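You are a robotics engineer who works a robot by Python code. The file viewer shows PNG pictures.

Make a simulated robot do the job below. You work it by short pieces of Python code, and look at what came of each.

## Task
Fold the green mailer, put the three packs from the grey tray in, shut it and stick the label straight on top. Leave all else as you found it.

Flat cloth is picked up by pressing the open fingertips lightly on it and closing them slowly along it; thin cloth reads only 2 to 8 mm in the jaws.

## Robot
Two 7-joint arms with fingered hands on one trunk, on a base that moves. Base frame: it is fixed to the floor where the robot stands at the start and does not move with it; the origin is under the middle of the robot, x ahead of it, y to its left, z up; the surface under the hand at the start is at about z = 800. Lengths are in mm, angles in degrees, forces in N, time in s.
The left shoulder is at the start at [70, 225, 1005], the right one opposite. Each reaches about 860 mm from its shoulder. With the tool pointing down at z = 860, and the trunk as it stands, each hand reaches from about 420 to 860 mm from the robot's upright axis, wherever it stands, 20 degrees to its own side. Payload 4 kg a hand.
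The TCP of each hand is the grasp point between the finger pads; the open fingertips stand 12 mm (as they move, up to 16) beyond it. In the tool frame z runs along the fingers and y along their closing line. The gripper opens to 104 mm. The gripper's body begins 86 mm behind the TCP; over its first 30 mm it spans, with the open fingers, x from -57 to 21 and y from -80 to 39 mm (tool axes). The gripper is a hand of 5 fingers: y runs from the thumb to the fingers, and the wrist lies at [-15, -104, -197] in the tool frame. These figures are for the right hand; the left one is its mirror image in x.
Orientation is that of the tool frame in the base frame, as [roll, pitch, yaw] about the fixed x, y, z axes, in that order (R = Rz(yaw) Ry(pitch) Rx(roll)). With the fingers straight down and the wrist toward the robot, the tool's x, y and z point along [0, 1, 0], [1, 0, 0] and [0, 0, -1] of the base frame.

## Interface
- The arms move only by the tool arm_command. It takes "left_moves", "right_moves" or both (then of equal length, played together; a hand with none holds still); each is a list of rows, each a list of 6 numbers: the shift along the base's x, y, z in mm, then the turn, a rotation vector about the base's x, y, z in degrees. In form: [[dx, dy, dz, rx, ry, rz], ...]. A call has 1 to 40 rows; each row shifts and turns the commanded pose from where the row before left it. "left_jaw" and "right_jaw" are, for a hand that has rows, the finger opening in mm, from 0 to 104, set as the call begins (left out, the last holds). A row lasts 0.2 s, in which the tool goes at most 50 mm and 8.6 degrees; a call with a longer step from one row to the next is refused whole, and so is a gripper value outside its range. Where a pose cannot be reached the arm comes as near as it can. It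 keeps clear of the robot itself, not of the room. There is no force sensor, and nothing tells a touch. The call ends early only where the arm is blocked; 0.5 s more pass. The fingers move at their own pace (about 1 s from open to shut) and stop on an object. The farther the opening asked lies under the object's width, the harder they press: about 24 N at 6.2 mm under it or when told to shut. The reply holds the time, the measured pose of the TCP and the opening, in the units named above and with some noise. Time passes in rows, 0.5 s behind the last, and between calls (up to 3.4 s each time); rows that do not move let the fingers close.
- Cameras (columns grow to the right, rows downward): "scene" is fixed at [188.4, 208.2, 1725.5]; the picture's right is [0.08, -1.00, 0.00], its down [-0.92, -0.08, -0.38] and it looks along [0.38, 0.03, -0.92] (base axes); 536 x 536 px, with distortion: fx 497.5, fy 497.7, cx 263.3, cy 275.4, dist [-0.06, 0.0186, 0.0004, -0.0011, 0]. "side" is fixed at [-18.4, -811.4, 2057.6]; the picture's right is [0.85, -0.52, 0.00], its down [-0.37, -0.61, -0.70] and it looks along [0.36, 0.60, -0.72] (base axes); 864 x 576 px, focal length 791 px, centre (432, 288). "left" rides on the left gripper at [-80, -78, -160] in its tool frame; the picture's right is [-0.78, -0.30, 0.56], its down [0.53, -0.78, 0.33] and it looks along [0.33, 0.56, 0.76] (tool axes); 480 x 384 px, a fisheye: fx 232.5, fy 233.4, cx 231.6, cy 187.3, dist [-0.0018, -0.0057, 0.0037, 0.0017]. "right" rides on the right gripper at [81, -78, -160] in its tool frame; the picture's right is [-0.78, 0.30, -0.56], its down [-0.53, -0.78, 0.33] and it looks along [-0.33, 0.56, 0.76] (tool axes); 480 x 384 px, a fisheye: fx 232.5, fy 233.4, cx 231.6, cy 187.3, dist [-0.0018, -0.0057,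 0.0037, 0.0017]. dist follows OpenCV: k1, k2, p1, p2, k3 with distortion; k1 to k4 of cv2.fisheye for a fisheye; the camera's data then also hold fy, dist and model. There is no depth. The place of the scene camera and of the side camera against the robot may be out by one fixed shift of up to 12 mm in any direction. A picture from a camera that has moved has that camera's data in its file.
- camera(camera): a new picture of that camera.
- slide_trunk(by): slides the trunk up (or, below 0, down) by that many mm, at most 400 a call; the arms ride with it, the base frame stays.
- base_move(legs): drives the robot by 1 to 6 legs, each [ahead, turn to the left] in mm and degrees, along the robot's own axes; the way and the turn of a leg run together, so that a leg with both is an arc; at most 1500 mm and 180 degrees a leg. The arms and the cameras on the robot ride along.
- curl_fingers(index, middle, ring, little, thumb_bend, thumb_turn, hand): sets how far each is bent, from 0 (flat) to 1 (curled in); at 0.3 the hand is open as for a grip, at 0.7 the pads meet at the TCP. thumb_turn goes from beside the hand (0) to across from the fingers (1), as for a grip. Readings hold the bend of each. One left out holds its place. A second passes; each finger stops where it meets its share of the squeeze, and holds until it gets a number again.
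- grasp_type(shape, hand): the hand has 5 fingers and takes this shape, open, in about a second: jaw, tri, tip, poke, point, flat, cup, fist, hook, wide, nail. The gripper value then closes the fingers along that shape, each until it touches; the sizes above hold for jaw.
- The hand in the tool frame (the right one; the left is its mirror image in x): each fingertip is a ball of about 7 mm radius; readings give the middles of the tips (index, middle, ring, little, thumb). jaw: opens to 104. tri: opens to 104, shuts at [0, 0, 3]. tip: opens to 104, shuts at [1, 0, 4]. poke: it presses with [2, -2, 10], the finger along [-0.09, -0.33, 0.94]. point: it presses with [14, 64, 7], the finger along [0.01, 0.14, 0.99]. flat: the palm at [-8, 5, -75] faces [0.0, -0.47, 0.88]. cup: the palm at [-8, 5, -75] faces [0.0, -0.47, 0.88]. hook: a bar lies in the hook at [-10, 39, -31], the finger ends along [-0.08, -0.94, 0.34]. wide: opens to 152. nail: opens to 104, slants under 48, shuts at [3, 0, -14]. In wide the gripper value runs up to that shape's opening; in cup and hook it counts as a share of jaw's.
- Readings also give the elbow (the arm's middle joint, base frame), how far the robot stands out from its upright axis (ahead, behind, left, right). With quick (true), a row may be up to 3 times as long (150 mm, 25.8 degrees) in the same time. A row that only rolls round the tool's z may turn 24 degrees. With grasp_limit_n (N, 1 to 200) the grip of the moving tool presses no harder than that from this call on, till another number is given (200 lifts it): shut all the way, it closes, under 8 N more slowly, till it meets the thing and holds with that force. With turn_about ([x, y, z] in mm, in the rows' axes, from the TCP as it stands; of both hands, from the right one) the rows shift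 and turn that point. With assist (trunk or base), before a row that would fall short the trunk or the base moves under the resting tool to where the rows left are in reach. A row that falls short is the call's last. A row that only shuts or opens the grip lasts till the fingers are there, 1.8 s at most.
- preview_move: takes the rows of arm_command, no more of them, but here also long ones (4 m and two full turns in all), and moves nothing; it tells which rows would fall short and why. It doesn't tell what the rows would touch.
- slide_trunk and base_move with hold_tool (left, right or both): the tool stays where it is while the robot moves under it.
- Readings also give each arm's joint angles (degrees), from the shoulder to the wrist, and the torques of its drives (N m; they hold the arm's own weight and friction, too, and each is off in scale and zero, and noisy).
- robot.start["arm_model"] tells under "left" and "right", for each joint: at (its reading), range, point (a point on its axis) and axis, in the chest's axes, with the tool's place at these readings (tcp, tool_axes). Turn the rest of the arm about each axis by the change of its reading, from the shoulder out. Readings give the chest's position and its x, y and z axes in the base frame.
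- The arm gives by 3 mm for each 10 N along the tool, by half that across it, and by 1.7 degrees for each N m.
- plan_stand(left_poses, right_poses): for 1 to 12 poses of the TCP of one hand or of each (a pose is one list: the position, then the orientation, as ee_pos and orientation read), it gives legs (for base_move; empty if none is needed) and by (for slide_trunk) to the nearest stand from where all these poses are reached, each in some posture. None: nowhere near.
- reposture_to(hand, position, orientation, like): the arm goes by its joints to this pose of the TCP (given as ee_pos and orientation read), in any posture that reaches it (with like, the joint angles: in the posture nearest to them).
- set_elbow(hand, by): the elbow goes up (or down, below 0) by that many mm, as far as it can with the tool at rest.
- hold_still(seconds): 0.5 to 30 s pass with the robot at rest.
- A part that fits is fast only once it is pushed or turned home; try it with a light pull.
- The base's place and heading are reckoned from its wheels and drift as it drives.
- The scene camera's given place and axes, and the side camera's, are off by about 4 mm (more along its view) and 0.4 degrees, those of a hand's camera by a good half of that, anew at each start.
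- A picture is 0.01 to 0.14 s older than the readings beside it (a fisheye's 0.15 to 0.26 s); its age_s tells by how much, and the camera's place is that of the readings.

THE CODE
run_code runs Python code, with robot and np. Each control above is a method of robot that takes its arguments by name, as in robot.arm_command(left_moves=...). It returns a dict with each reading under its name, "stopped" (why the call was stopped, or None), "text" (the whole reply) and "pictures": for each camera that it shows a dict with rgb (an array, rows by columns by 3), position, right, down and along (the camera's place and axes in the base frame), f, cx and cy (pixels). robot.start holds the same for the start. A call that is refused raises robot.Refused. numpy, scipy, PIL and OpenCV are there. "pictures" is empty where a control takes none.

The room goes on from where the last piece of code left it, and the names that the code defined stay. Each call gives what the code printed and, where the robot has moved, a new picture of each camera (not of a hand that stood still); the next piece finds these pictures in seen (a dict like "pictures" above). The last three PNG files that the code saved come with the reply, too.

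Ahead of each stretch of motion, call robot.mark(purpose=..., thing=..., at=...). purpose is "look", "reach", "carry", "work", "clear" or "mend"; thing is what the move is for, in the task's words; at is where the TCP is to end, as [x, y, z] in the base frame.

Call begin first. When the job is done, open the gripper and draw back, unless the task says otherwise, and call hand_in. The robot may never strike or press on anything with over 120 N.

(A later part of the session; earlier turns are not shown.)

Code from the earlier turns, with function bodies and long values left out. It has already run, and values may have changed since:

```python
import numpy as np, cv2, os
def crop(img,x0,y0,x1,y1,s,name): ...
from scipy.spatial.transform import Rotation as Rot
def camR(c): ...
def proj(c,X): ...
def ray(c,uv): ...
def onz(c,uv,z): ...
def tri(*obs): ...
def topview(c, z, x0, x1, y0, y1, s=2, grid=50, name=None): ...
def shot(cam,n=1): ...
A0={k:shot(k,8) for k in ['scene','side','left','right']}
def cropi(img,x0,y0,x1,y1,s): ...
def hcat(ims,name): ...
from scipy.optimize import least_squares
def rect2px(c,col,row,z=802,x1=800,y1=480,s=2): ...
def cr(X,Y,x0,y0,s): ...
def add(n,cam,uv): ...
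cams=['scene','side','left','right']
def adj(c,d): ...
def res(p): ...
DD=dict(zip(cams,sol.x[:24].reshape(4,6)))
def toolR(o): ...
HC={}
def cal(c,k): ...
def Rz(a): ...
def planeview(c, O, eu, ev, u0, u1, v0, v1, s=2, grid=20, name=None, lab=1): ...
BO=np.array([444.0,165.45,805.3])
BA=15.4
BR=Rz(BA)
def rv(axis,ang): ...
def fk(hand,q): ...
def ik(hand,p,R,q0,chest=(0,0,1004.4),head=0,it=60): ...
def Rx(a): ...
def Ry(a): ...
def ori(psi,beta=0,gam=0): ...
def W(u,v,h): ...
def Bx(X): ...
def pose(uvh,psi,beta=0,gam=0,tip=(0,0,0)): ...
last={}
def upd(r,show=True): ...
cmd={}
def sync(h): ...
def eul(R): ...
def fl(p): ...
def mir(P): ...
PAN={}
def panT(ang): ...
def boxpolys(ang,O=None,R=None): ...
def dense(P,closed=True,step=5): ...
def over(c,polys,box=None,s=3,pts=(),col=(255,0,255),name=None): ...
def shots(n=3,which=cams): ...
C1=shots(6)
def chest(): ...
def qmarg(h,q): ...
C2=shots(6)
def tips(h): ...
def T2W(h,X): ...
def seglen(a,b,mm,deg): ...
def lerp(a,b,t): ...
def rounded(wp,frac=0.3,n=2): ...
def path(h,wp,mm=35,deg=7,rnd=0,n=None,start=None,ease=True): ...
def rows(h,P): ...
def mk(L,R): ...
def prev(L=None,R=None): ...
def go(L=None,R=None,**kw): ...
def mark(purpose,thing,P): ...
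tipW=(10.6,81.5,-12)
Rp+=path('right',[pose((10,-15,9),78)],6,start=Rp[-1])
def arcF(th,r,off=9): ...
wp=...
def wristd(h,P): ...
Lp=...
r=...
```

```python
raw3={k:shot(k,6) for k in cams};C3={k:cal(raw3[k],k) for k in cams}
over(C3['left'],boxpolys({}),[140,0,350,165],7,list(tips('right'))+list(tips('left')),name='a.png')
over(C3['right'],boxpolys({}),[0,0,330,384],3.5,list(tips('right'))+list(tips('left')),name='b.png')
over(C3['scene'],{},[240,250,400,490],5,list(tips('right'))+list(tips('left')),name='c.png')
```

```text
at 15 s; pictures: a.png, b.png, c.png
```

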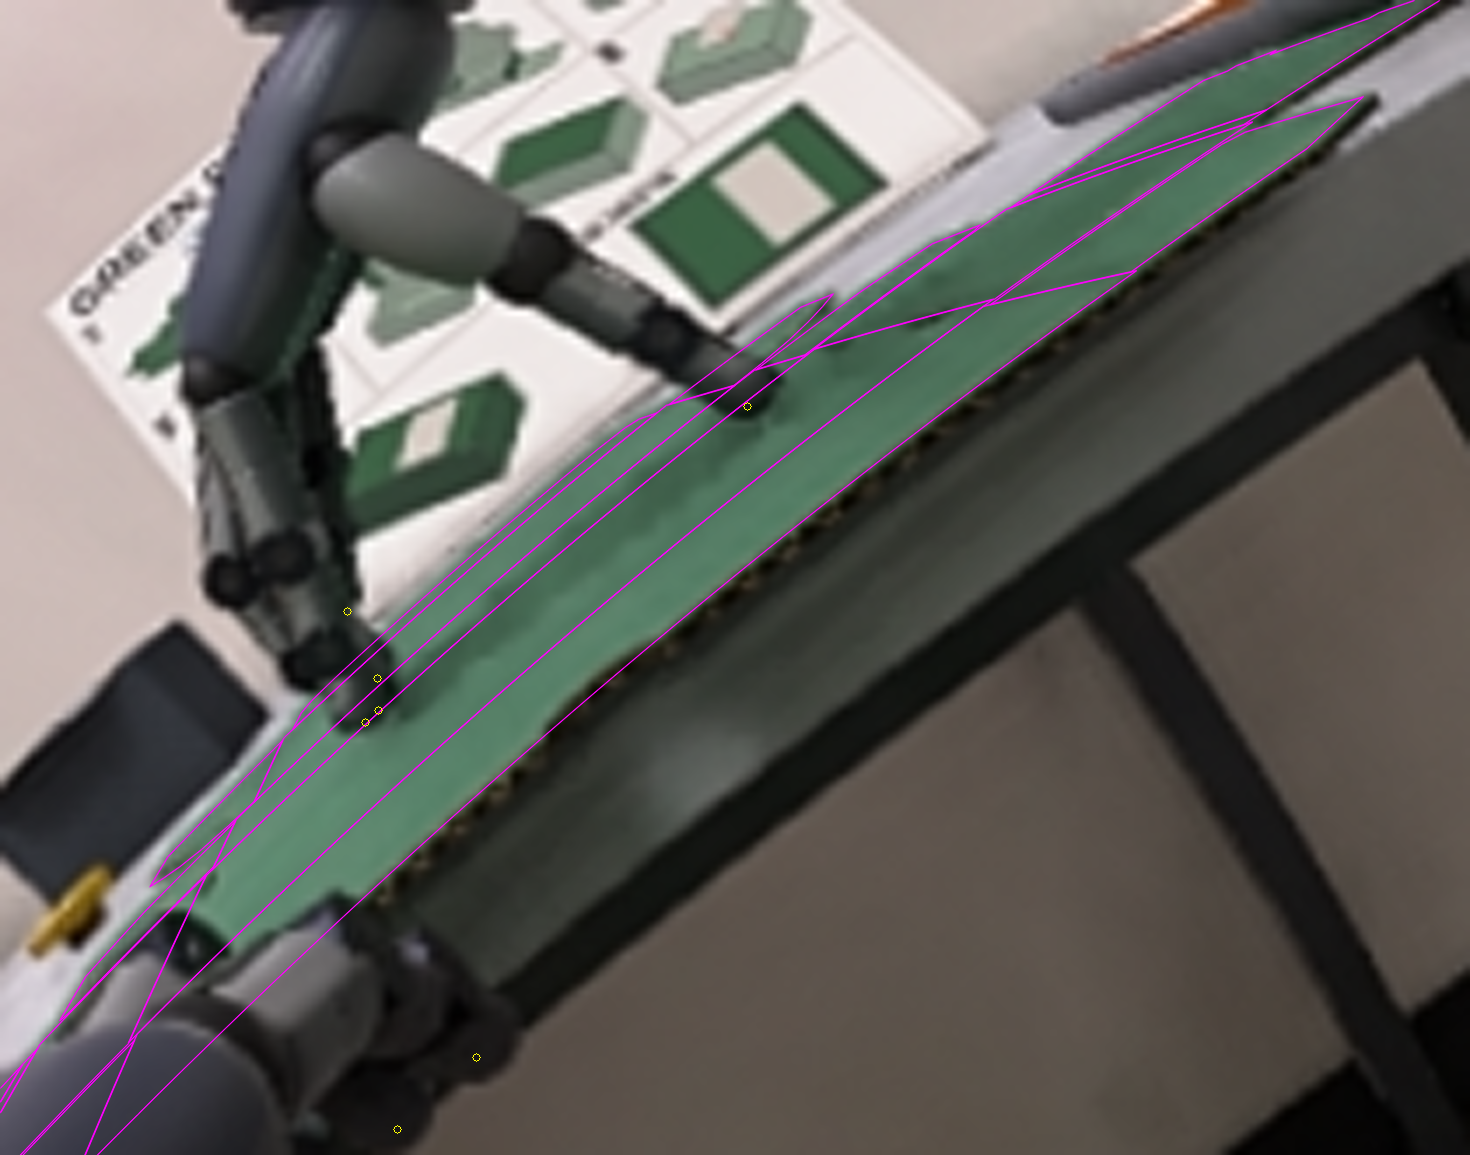

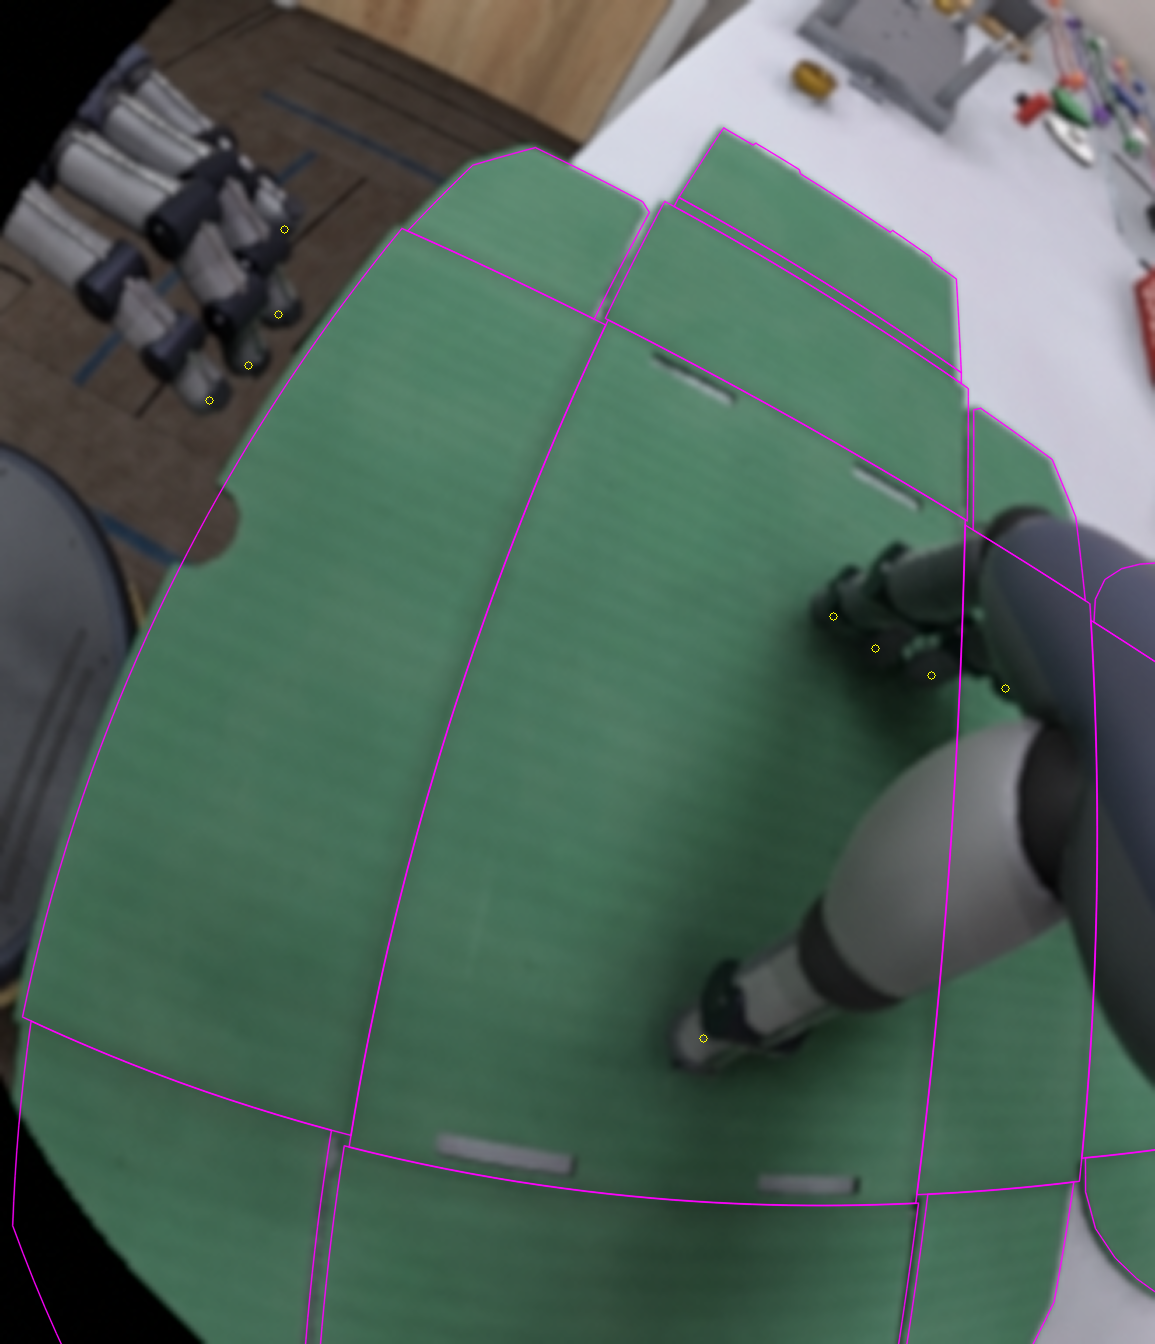

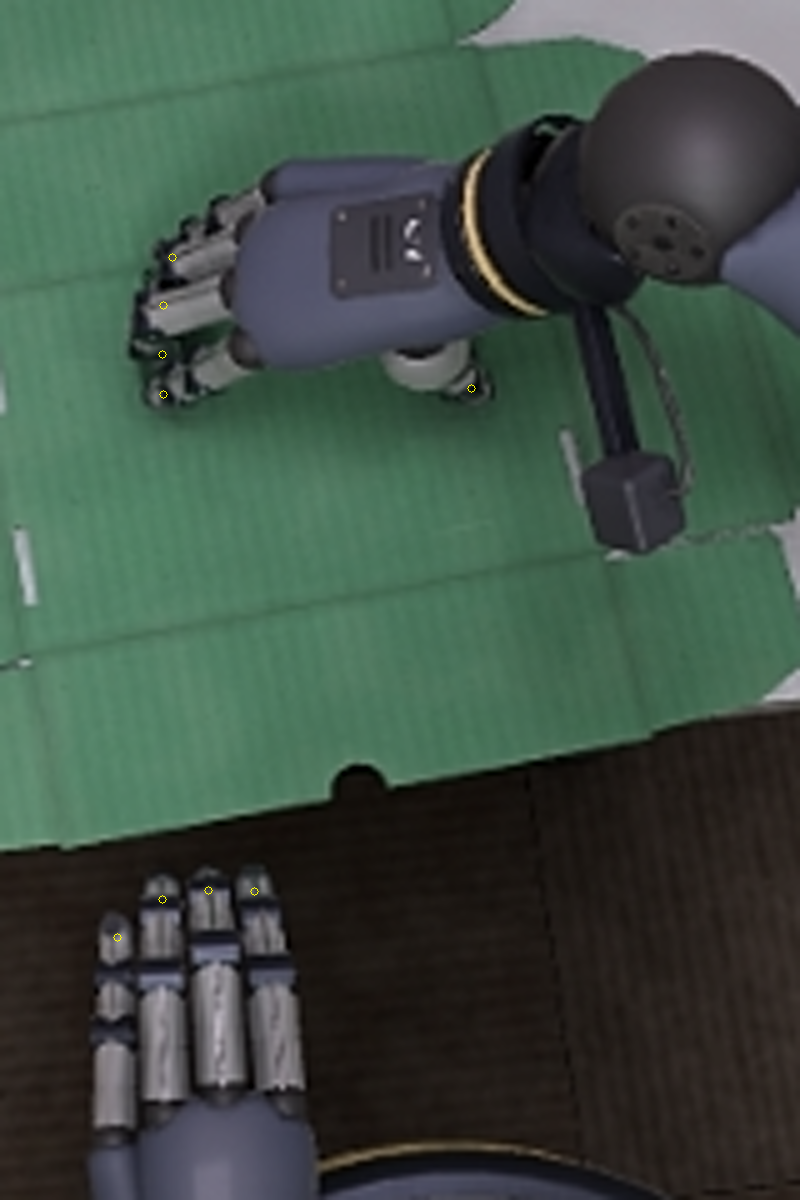

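```python
LOG=[dict(last)]
_upd=upd
def upd(r,show=True):
    _upd(r,show);LOG.append(dict(last));return r
def dforce(h,a,b):
    # change of the force that the hand exerts (box axes), from the change in drive torques
    q=b[h+'_joint angles'];pp,RR,pts,axs=fk(h,q);Rc=Rz(b['robot x, y, heading'][2])
    J=np.cross(axs,pp-pts)/1000;dt=np.array(b[h+'_joint torques'])-np.array(a[h+'_joint torques'])
    F=np.linalg.lstsq(J,dt,rcond=None)[0];return np.round((Rc@F)@BR,1),np.round(dt,2)
Lp=path('left',[pose((-131,60,-23),-8,25,0,tipW)],12);Rp=path('right',[pose((10,-15,6),78)],1)
mark('reach','front wall of the green mailer',Lp)
r=go(Lp,Rp)
print(last['right_fingertips'],last['right_bend'],dforce('right',LOG[-2],LOG[-1]),dforce('left',LOG[-2],LOG[-1]))
C=shots(4,['left','right'])
over(C['left'],{},[140,0,350,165],6,list(tips('right'))+list(tips('left')),name='a.png')
```

```text
t 16.2 stopped None
  left box [-203.1   59.5  -70.1] err(box) [-2.5  0.4 -1.8] [ 0.2 -0.1 -0.1] gap 150.9 q [-40.  -1. -18. 123. -27. -23.  16.]
  right box [ 11.3 -13.4   8.2] err(box) [1.3 1.6 2.2] [ 0.5 -0.3 -0.1] gap 103.9 q [ 61.  20. -74.  76.  81. -54. -32.]
[[5.6, 58.4, 3.0], [-11.2, 59.9, 4.2], [-28.8, 59.1, -0.5], [-42.5, 56.4, -18.6], [0.0, -59.3, 2.3]] [0.3, 0.29, 0.3, 0.3, 0.3, 0.97] (array([-3.2, -2.2, -2. ]), array([-2.49,  1.19, -1.46,  0.23, -0.06, -0.44, -0.04])) (array([ 5. , -0.3, -0.6]), array([ 2.07, -0.49,  0.39,  0.71, -0.11,  0.36,  0.02]))
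at 16 s; pictures: scene, left, side, a.png
```

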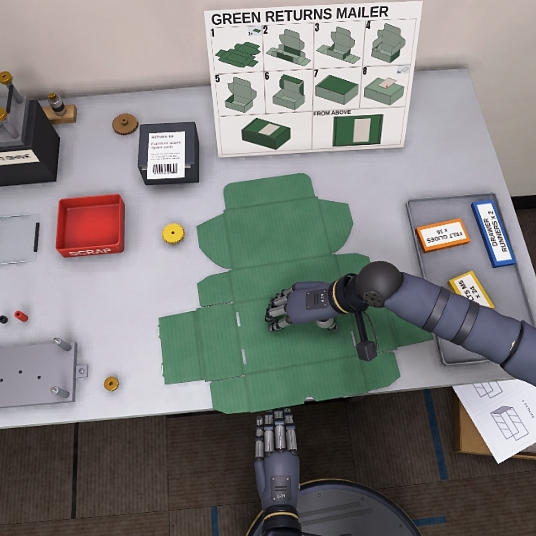

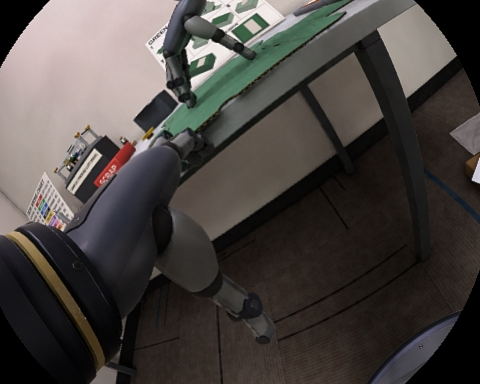

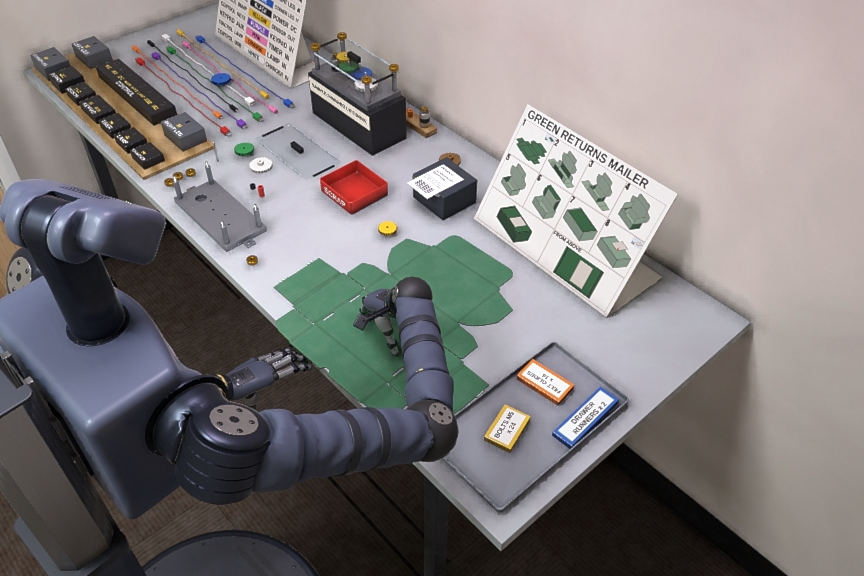

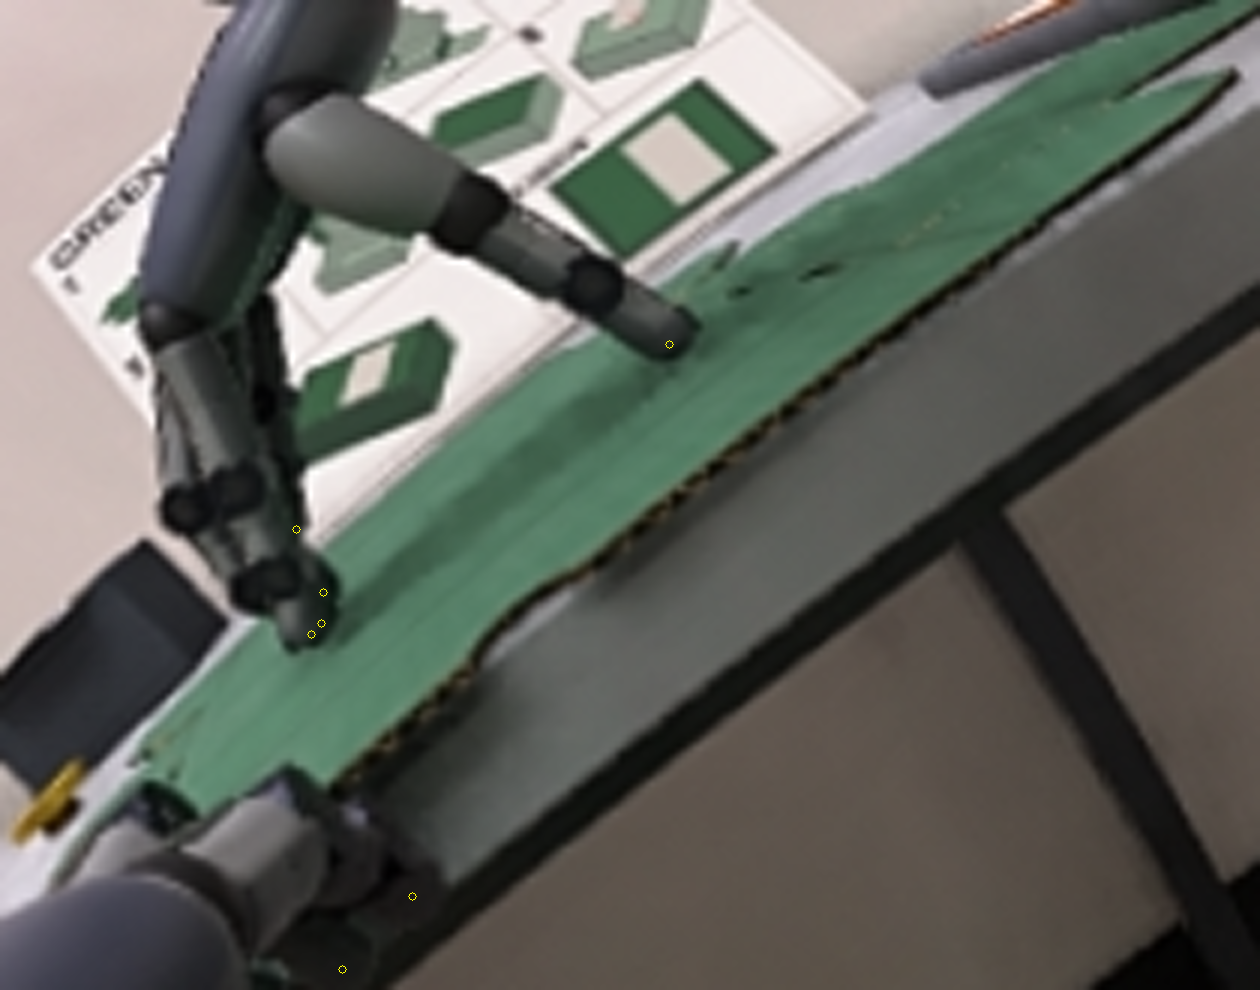

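```python
from scipy.ndimage import map_coordinates
def green(c):
    a=c['rgb'].astype(float);return (a[...,1]-(a[...,0]+a[...,2])/2)/(a.mean(2)+25)
def uncal(c,k):
    Rc=camR(c);return adj(c,-np.r_[Rc.T@HC[k][0],Rc.T@HC[k][1]]) if k in HC else adj(c,-DD[k])
# free edges of each panel, as sample points with outward normals (flat coordinates)
def samples(names=None,step=6):
    out=[]
    allP={n:np.array(PAN[n][3],np.float32) for n in PAN}
    for n in (names or PAN):
        P=allP[n].astype(float)
        for a,b in zip(P,np.roll(P,-1,0)):
            L=np.linalg.norm(b-a)
            if L<14: continue
            t=(b-a)/L;nn=np.array([t[1],-t[0]])
            if cv2.pointPolygonTest(allP[n],tuple(map(float,(a+b)/2+nn*.5)),False)>0: nn=-nn
            for s in np.arange(5,L-4,step):
                p=a+t*s;free=all(cv2.pointPolygonTest(allP[m],tuple(map(float,p+nn*d)),False)<0 for m in allP if m!=n for d in (1,6))
                out.append((n,p,t,nn,free))
    return out
SM=samples()
def edge_obs(c,X,Xt,Xn,rng=5):
    G=green(c);uv=proj(c,X);t=proj(c,Xt)-uv;t/=np.linalg.norm(t,axis=1)[:,None]+1e-9;n=np.c_[t[:,1],-t[:,0]]
    n*=np.sign(((proj(c,Xn)-uv)*n).sum(1))[:,None]
    s=np.arange(-rng-3,rng+3.01,.25);Q=uv[:,None]+s[None,:,None]*n[:,None]
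    pr=map_coordinates(G,[Q[...,1],Q[...,0]],order=1,cval=0);br=map_coordinates(c['rgb'].mean(2),[Q[...,1],Q[...,0]],order=1,cval=0)
    a=c['rgb'].astype(float);gg=map_coordinates(a[...,1]-(a[...,0]+a[...,2])/2,[Q[...,1],Q[...,0]],order=1,cval=0)
    o=[]
    for i in range(len(X)):
        if pr[i,:4].mean()<0.2 or pr[i,-4:].mean()>0.09 or br[i,-4:].mean()<18: continue
        hlf=(gg[i,:4].mean()+gg[i,-4:].mean())/2;k=np.where((gg[i,:-1]>=hlf)&(gg[i,1:]<hlf))[0]
        if len(k)!=1: continue
        k=k[0];ss=s[k]+.25*(gg[i,k]-hlf)/(gg[i,k]-gg[i,k+1]);o.append((i,uv[i]+ss*n[i],n[i]))
    return np.array([a[0] for a in o],int),np.array([a[1] for a in o]).reshape(-1,2),np.array([a[2] for a in o]).reshape(-1,2)
FS=[s for s in SM if s[4]];FP=np.array([np.r_[s[1],0] for s in FS]);FT=np.array([np.r_[s[2],0] for s in FS]);FN=np.array([np.r_[s[3],0] for s in FS])
data=[]
for si,(CS,israw) in enumerate([(A0,1),(C1,0),(C2,0),(raw3,1)]):
    for k in cams:
        if k in('scene','side') and si in(1,3): continue
        cc=cal(CS[k],k) if israw else CS[k];rw=CS[k] if israw else uncal(CS[k],k)
        X=FP@BR.T+BO;i,uv,n=edge_obs(cc,X,X+FT@BR.T,X+FN@BR.T,3 if k in('scene','side') else 4);data.append((si,k,rw,i,uv,n));print(si,k,len(i),end='; ')
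def camfrom(rw,k,d):
    if k in('left','right'): Rc=camR(rw);return adj(rw,np.r_[Rc.T@d[:3],Rc.T@d[3:]])
    return adj(rw,d)
def res2(p):
    D=dict(zip(cams,p[:24].reshape(4,6)));b=p[24:28];b0=p[28:31];sc=p[31];grow=p[32];N=p[33:].reshape(-1,6);r=[]
    for j,(si,k,rw,i,uv,n) in enumerate(data):
        c=camfrom(rw,k,D[k]);O=b[:3].copy();a=b[3]
        if k in HC:
            c=adj(c,N[j])
            if si==0: O[:2]+=b0[:2];a+=b0[2]
        X=(FP[i]*sc+FN[i]*grow)@Rz(a).T+O
        r+=list(((proj(c,X)-uv)*n).sum(1)/0.8)
    for k in cams: r+=list(D[k][:3]/(6 if k not in HC else 2))+list(D[k][3:]/(0.3 if k not in HC else .25))
    r+=list(b0/np.array([2,2,.3]))+[(sc-1)/.01,grow/1,(b[2]-802.3)/.7]+list((N/np.array([.6,.6,.6,.1,.1,.1])).ravel())
    return np.array(r)
p0=np.r_[DD['scene'],DD['side'],np.r_[HC['left']],np.r_[HC['right']],BO,BA,0,0,0,1,0,np.zeros(6*len(data))]
s2=least_squares(res2,p0,loss='cauchy',x_scale='jac')
print();print(s2.x[:24].reshape(4,6),s2.x[24:28],s2.x[28:31],'scale %.4f'%s2.x[31],s2.x[32],np.median(np.abs(s2.fun)));print(s2.x[33:].reshape(-1,6))
```

```text
0 scene 248; 0 side 191; 0 left 174; 0 right 141; 1 left 184; 1 right 245; 2 scene 242; 2 side 167; 2 left 169; 2 right 174; 3 left 133; 3 right 117; 
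[[ -2.82  -3.75   5.43   0.06   0.28   0.16]
 [  0.17 -10.45  -0.01  -0.24  -0.34   0.05]
 [  0.65   2.39   5.18   0.14   0.     0.34]
 [  0.16   2.84   0.08  -0.13   0.41   0.17]] [445.07 165.05 802.42  15.25] [-0.99 -0.44 -0.1 ] scale 1.0035 0.3161753334713863 0.2235039986265646
[[ 0.   -0.    0.   -0.   -0.    0.  ]
 [ 0.    0.    0.    0.    0.   -0.  ]
 [-0.04  0.17  0.11  0.09 -0.07 -0.04]
 [ 0.12 -0.12  1.33 -0.03 -0.03  0.14]
 [-0.32 -0.21 -0.03 -0.11 -0.03 -0.05]
 [-0.25  0.15  2.61  0.08  0.02 -0.03]
 [ 0.   -0.   -0.   -0.    0.   -0.  ]
 [ 0.   -0.   -0.    0.   -0.    0.  ]
 [ 1.02 -0.1  -0.26 -0.02 -0.    0.01]
 [-0.03 -0.51 -0.19 -0.07 -0.01 -0.01]
 [ 0.01  0.16  0.06  0.    0.08  0.08]
 [ 0.19  0.67 -0.24  0.03 -0.03 -0.05]]
at 16 s; pictures: none, as the robot has not moved
```

```python
CD=dict(zip(cams,s2.x[:24].reshape(4,6)))
def cal(c,k): return camfrom(c,k,CD[k])
BO=s2.x[24:27].copy();BA=s2.x[27];BR=Rz(BA);BO0=BO.copy();BR0=BR.copy();BA0=BA
def W0(u,v,h): return BO0+BR0@np.array([u,v,h],float)
def fitbox(C,ang,free=(),use=None,posefit=True,rngs=(8,5,3),O=None,A=None,panels=None,inner=False):
    O=(BO if O is None else O).copy();A=BA if A is None else A;ang=dict(ang)
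    SS=[s for s in SM if (s[4] or inner) and (panels is None or s[0] in panels)]
    nm=np.array([s[0] for s in SS]);P=np.array([np.r_[s[1]*1.0035,0] for s in SS]);Tt=np.array([np.r_[s[2],0] for s in SS]);Nn=np.array([np.r_[s[3],0] for s in SS])
    def world(p,Q):
        a=dict(ang);a.update(zip(free,p[3:]));T=panT(a);X=np.zeros_like(Q)
        for n in set(nm): m=nm==n;X[m]=Q[m]@T[n][0].T+T[n][1]
        return X@Rz(p[2]).T+np.r_[p[:2],O[2]]
    p=np.r_[O[:2],A,[ang.get(f,0) for f in free]];pi=p.copy()
    for rg in rngs:
        ob=[]
        for k in (use or C):
            X=world(p,P);ob.append((C[k],)+edge_obs(C[k],X,world(p,P+Tt),world(p,P+Nn),rg))
        def f(p):
            X=world(p,P);r=[((proj(c,X[i])-uv)*n).sum(1)/.7 for c,i,uv,n in ob if len(i)]
            return np.r_[np.concatenate(r),(p[:3]-pi[:3])*(0.01 if posefit else 100),(p[3:]-pi[3:])*.01]
        s=least_squares(f,p,loss='cauchy',f_scale=1 if rg<5 else 2);p=s.x
    ang.update(zip(free,np.round(p[3:],1)))
    print('fit n',[len(o[1]) for o in ob],'med',np.round(np.median(np.abs(s.fun)),2),'O',p[:2],'A %.2f'%p[2],'in start frame',(np.r_[p[:2],O[2]]-BO0)@BR0,{f:float(ang[f]) for f in free})
    return np.r_[p[:2],O[2]],p[2],ang
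def setbox(O,A):
    global BO,BA,BR
    BO=np.array(O);BA=A;BR=Rz(A)
C=shots(4)
O,A,ang=fitbox(C,{},use=['scene','side'],O=BO+BR@np.array([11,0,0]));O,A,ang=fitbox(C,{},free=['front'],O=O,A=A,rngs=(3,3))
setbox(O,A)
over(C['right'],boxpolys(ang),[0,0,330,384],3.5,list(tips('right'))+list(tips('left')),name='b.png')
over(C['left'],boxpolys(ang),[140,0,350,165],6,list(tips('right'))+list(tips('left')),name='a.png')
planeview(C['scene'],BO+[0,0,-2.4],BR[:,0],BR[:,1],-200,0,-300,300,2.5,20,'c.png')
print([Bx(t) for t in tips('left')],[Bx(t) for t in tips('right')])
```

```text
fit n [221, 238] med 0.34 O [456.16 167.76] A 14.49 in start frame [11.42 -0.31  0.  ] {}
fit n [221, 239, 120, 115] med 0.33 O [456.41 167.59] A 14.48 in start frame [11.61 -0.54  0.  ] {'front': 0.0}
[array([-148.87,   42.43,  -18.67]), array([-146.85,   60.03,  -20.8 ]), array([-146.43,   76.39,  -16.09]), array([-157.92,   94.72,   -2.13]), array([-296.83,   68.17,  -89.03])] [array([ 4.85, 46.18,  8.68]), array([21.62, 44.4 ,  7.55]), array([38.71, 40.16, 12.3 ]), array([51.53, 34.68, 30.42]), array([-12.48, -70.38,   8.16])]
at 16 s; pictures: b.png, a.png, c.png
```

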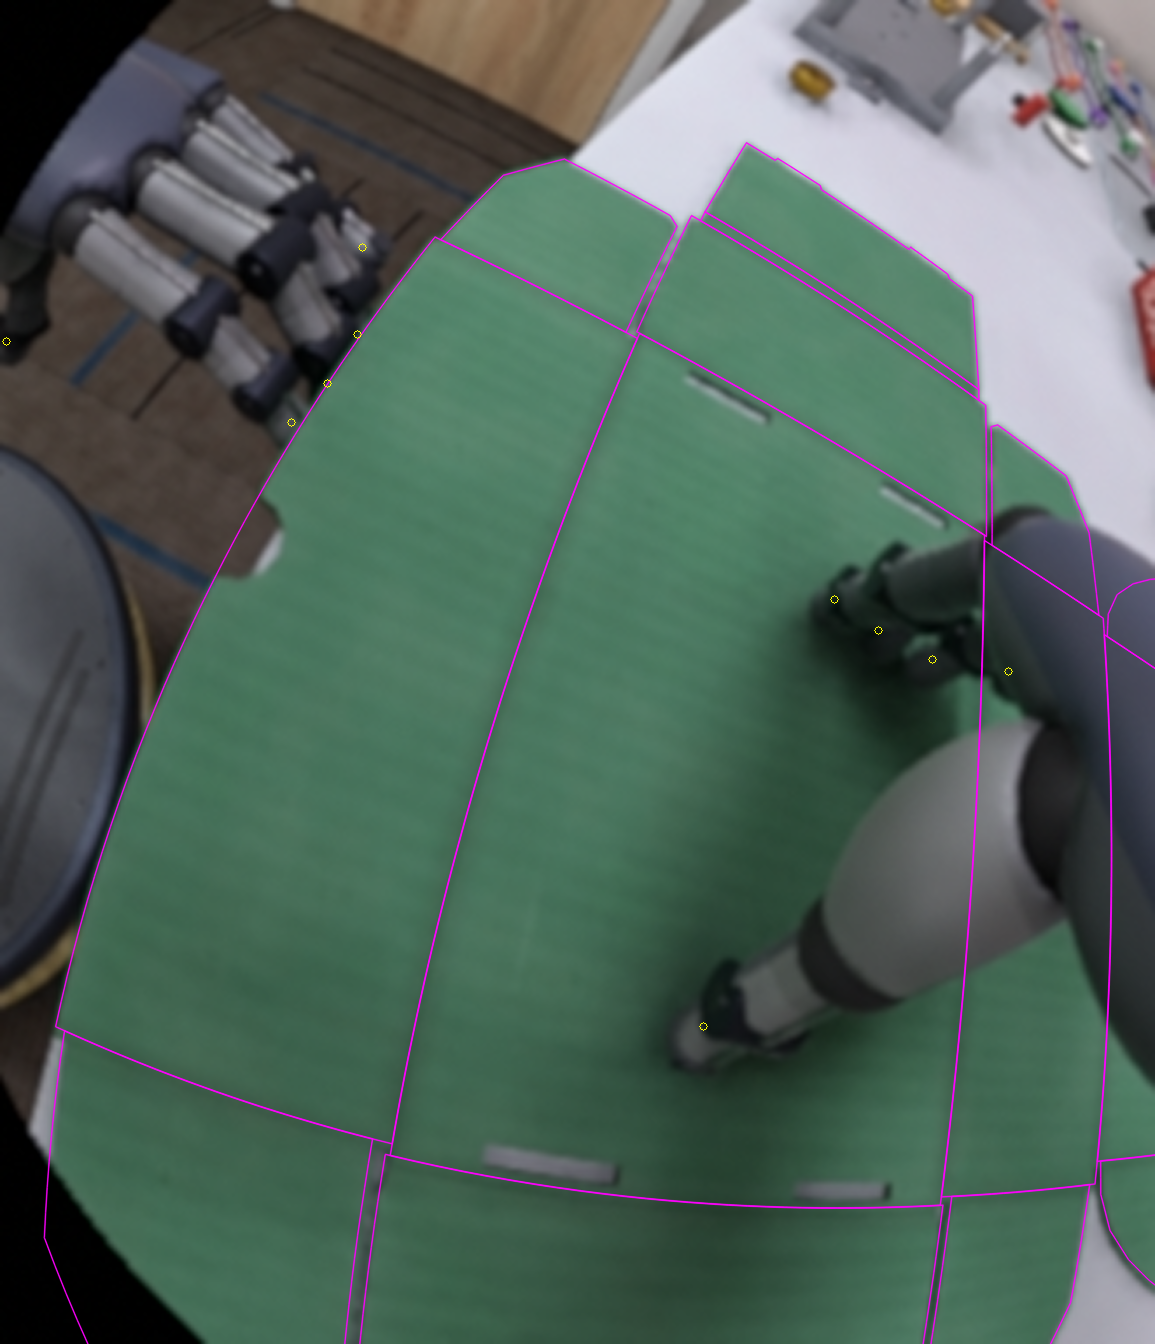

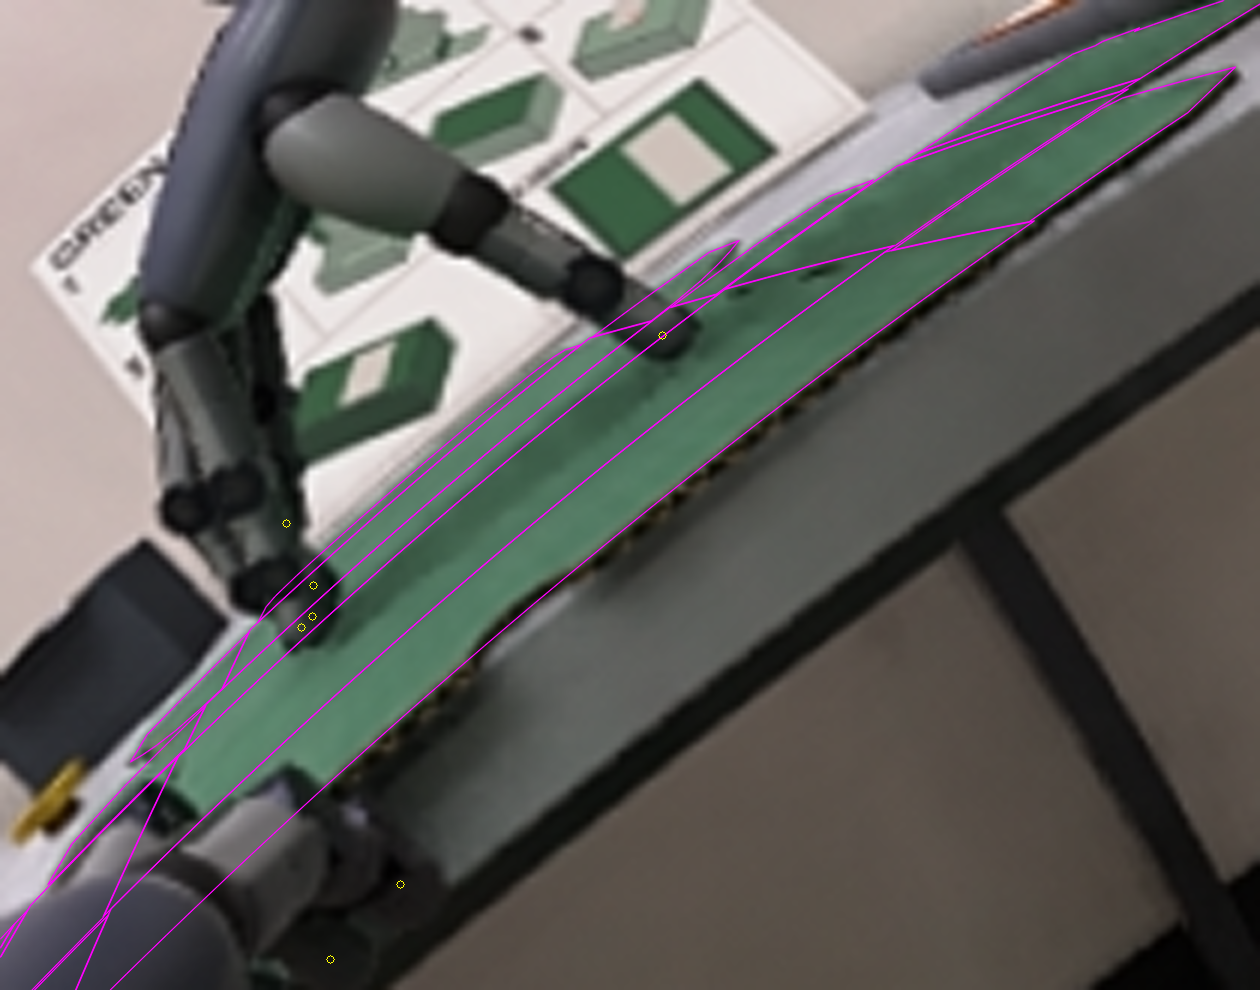

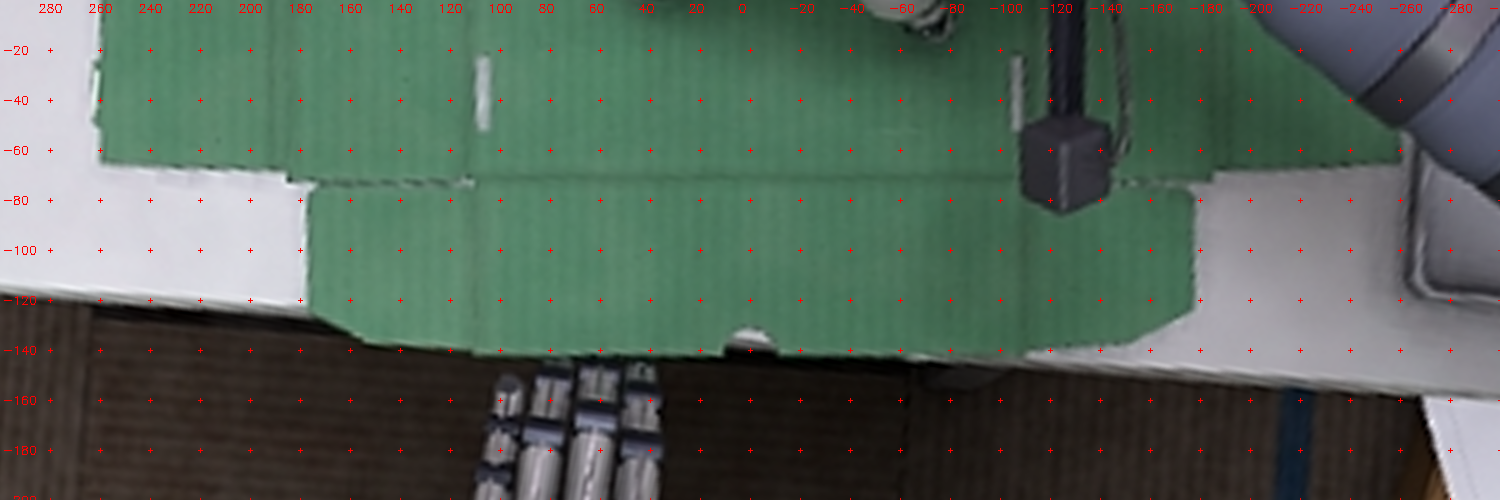

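```python
for l in LOG: print(l['left_fingertips'],l['left_bend'],l['chest position'],l['robot x, y, heading'],l['left_joint torques'])
r=robot.camera(camera='left');print(r['text'][:1500])
C=shots(10,['right','side','left'])
def gam(im,g=0.6): return (255*(im/255.)**g).astype(np.uint8)
hcat([gam(cropi(C['right']['rgb'],40,30,140,150,8)),gam(cropi(C['side']['rgb'],250,325,340,395,10))],'a.png')
hcat([gam(cropi(C['left']['rgb'],150,100,240,175,12),0.5)],'b.png')
```

```text
[[-6.1, 83.1, -14.7], [10.6, 83.5, -13.1], [27.9, 82.5, -17.7], [44.7, 76.0, -36.1], [0.7, -82.6, -14.6]] [0.14, 0.16, 0.13, 0.0, 0.0, 1.0] [-75.3, -10.2, 1181.8] [-74.8, -10.7, 15.2] [-3.25, -0.68, -1.42, 8.62, 0.07, 1.3, -0.01]
[[-6.1, 83.1, -14.7], [11.6, 82.0, -12.8], [27.9, 82.5, -17.7], [44.7, 76.0, -36.1], [0.7, -82.6, -14.6]] [0.14, 0.16, 0.13, 0.0, 0.0, 1.0] [-75.5, -9.7, 1183.3] [-74.9, -10.7, 15.3] [-1.18, -1.17, -1.03, 9.33, -0.04, 1.66, 0.01]
taken
at 16 s; pictures: a.png, b.png
```

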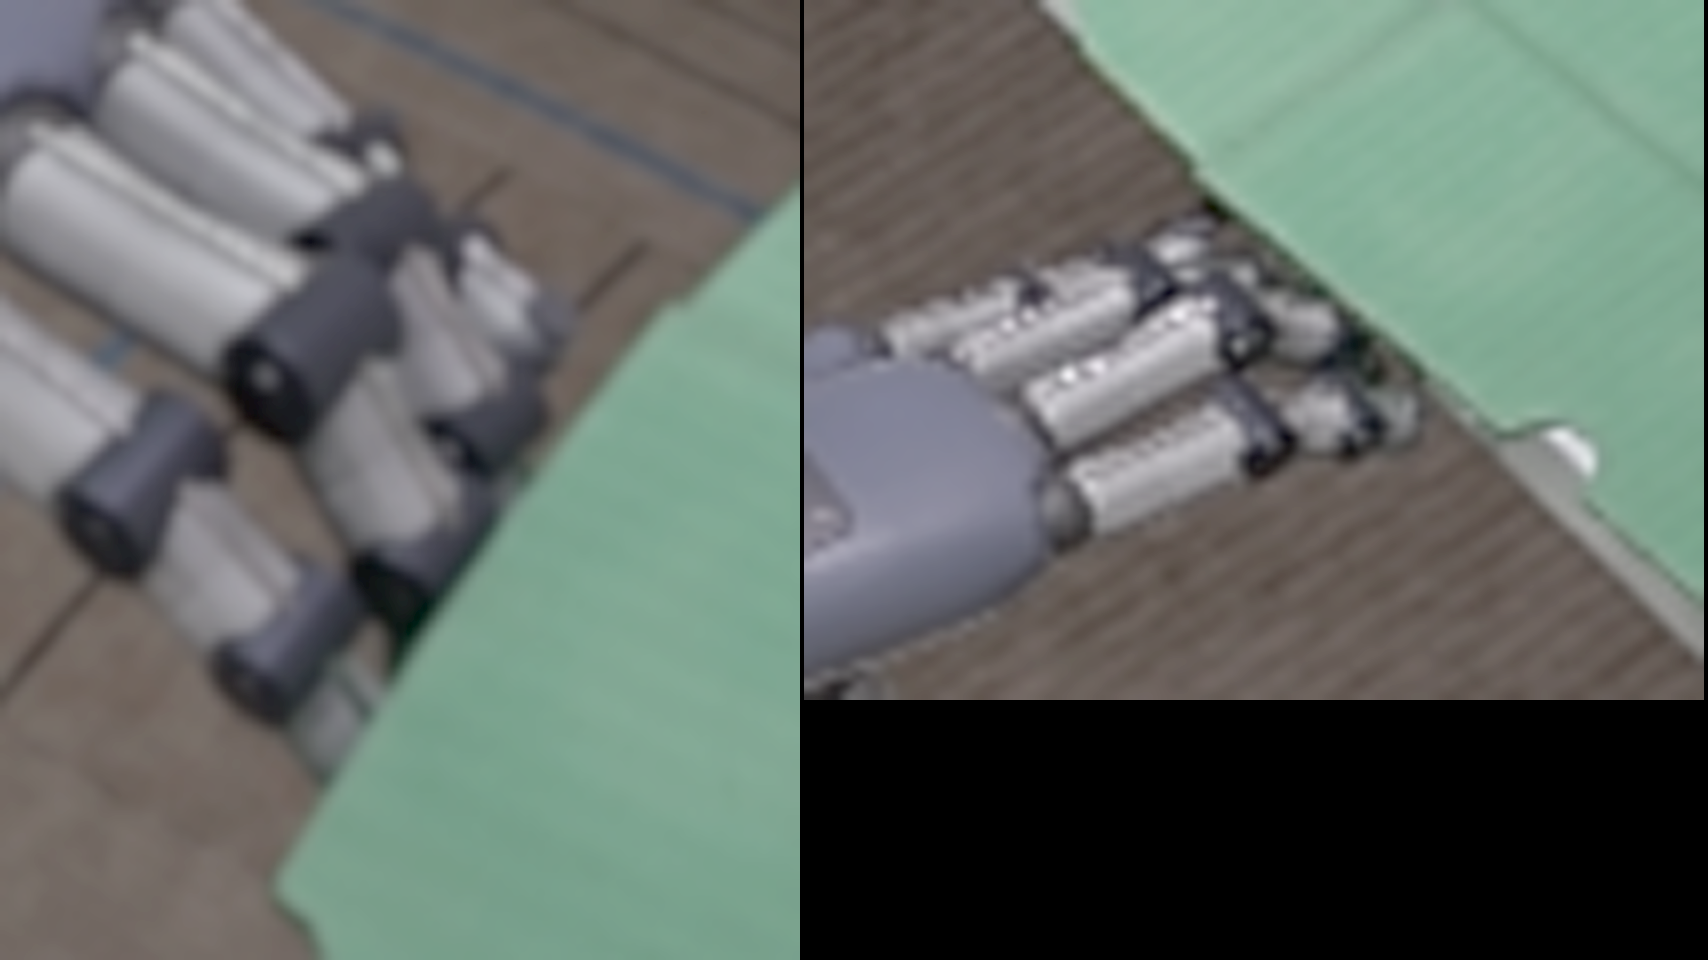

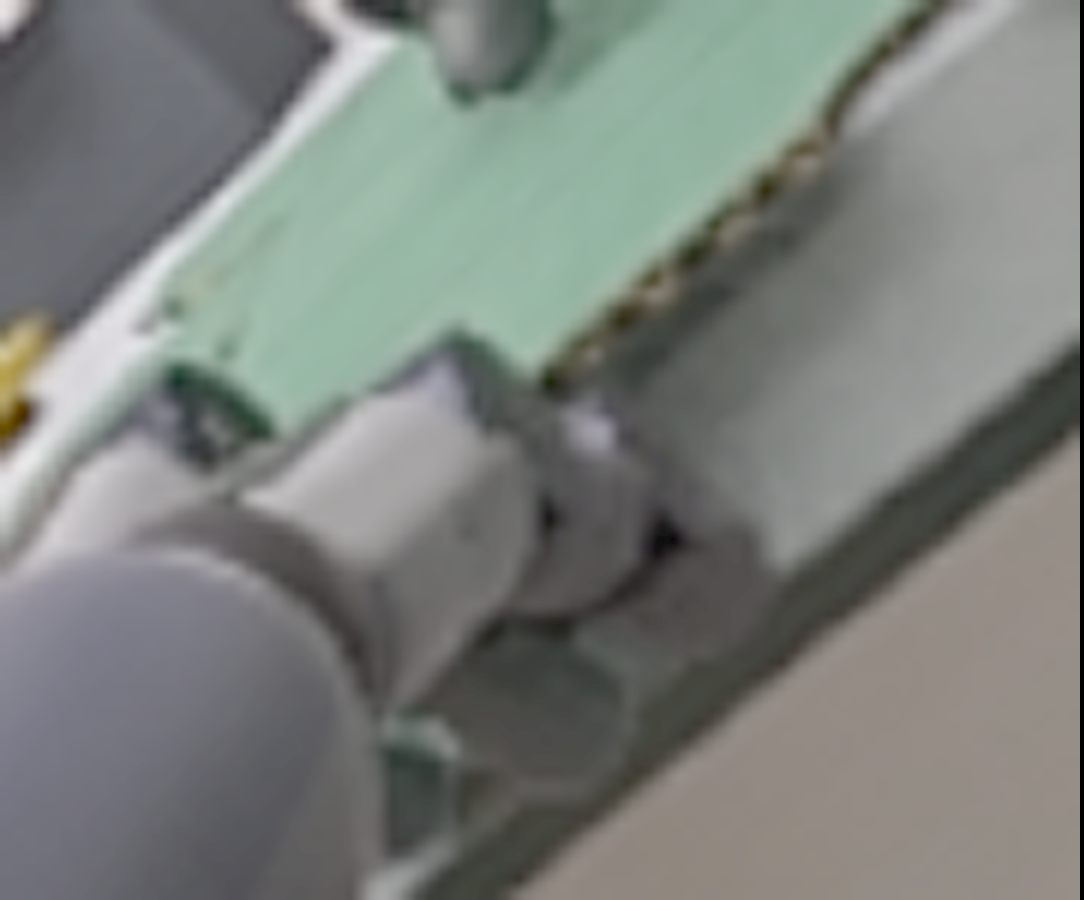

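```python
def cur(h,tip=(0,0,0)): return Bx(cmd[h][0]+cmd[h][1]@np.array(tip,float))
def shift(h,d,P=None): P=P or cmd[h];return (P[0]+BR@np.array(d,float),P[1])
tipW=(10.6,83.5,-13.1);print(cur('left',tipW))
pts=[(-143,-12,28),(-141,-3,31),(-137,7,32),(-131,16,32),(-119.5,29,30)]+[arcF(th,r)+(b,) for th,r,b in [(55,54,27),(72,54,24),(90,54,21),(105,54,18),(118,54,15)]]
Lp=path('left',[pose((u,60,h),-7,b,0,tipW) for u,h,b in pts],9)
Rp=[shift('right',(0,0,-2))]
Lp=[cmd['left']]*2+Lp
r=prev(Lp,Rp)
if 'short' not in r['text']:
    mark('work','fold up the front wall of the green mailer',Lp);r=go(Lp,Rp)
    C=shots(3);O,A,ang=fitbox(C,{'front':115},free=['front','efL','efR'])
    over(C['right'],boxpolys(ang,O,Rz(A)),[0,0,330,384],3,name='b.png')
    print(last['left_fingertips'],dforce('right',LOG[0],LOG[-1]))
```

```text
[-143.16   58.75  -18.27]
PREVIEW: every row is in reach
left fingertips at the last pose, as now bent (base frame): [[389.0, 195.0, 854.0], [386.0, 212.0, 853.0], [384.0, 228.0, 857.0], [370.0, 244.0, 874.0], [229.0, 180.0, 812.0]]
right fingertips at the last pose, as now bent (base frame): [[448.0, 211.0, 806.0], [465.0, 214.0, 805.0], [482.0, 214.0, 809.0], [497.0, 213.0, 828.0], [461.0, 95.0, 807.0]]
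t 20.1 stopped None
  left box [-134.4   56.9   19. ] err(box) [-2.9 -2.   1.3] [-0.2 -0.7 -0.2] gap 151.0 q [ -8.  14. -30. 131. -15. -69.  27.]
  right box [ -2.4 -12.3  10.4] err(box) [-0.   1.5  3.5] [ 0.8 -0.6 -0.2] gap 103.9 q [ 60.  20. -74.  76.  81. -54. -32.]
fit n [187, 192, 108, 51] med 0.4 O [476.79 170.92] A 10.86 in start frame [32.15 -2.68  0.  ] {'front': 138.5, 'efL': 324.0, 'efR': -30.2}
[[-6.1, 83.1, -14.7], [11.3, 84.2, -14.3], [27.2, 82.8, -16.9], [45.6, 76.8, -36.2], [0.7, -82.6, -14.6]] (array([-3.6, -2.8, -2.9]), array([-2.6 ,  1.37, -2.58, -0.07, -0.11, -0.81, -0.04]))
at 20 s; pictures: scene, left, side, b.png
```

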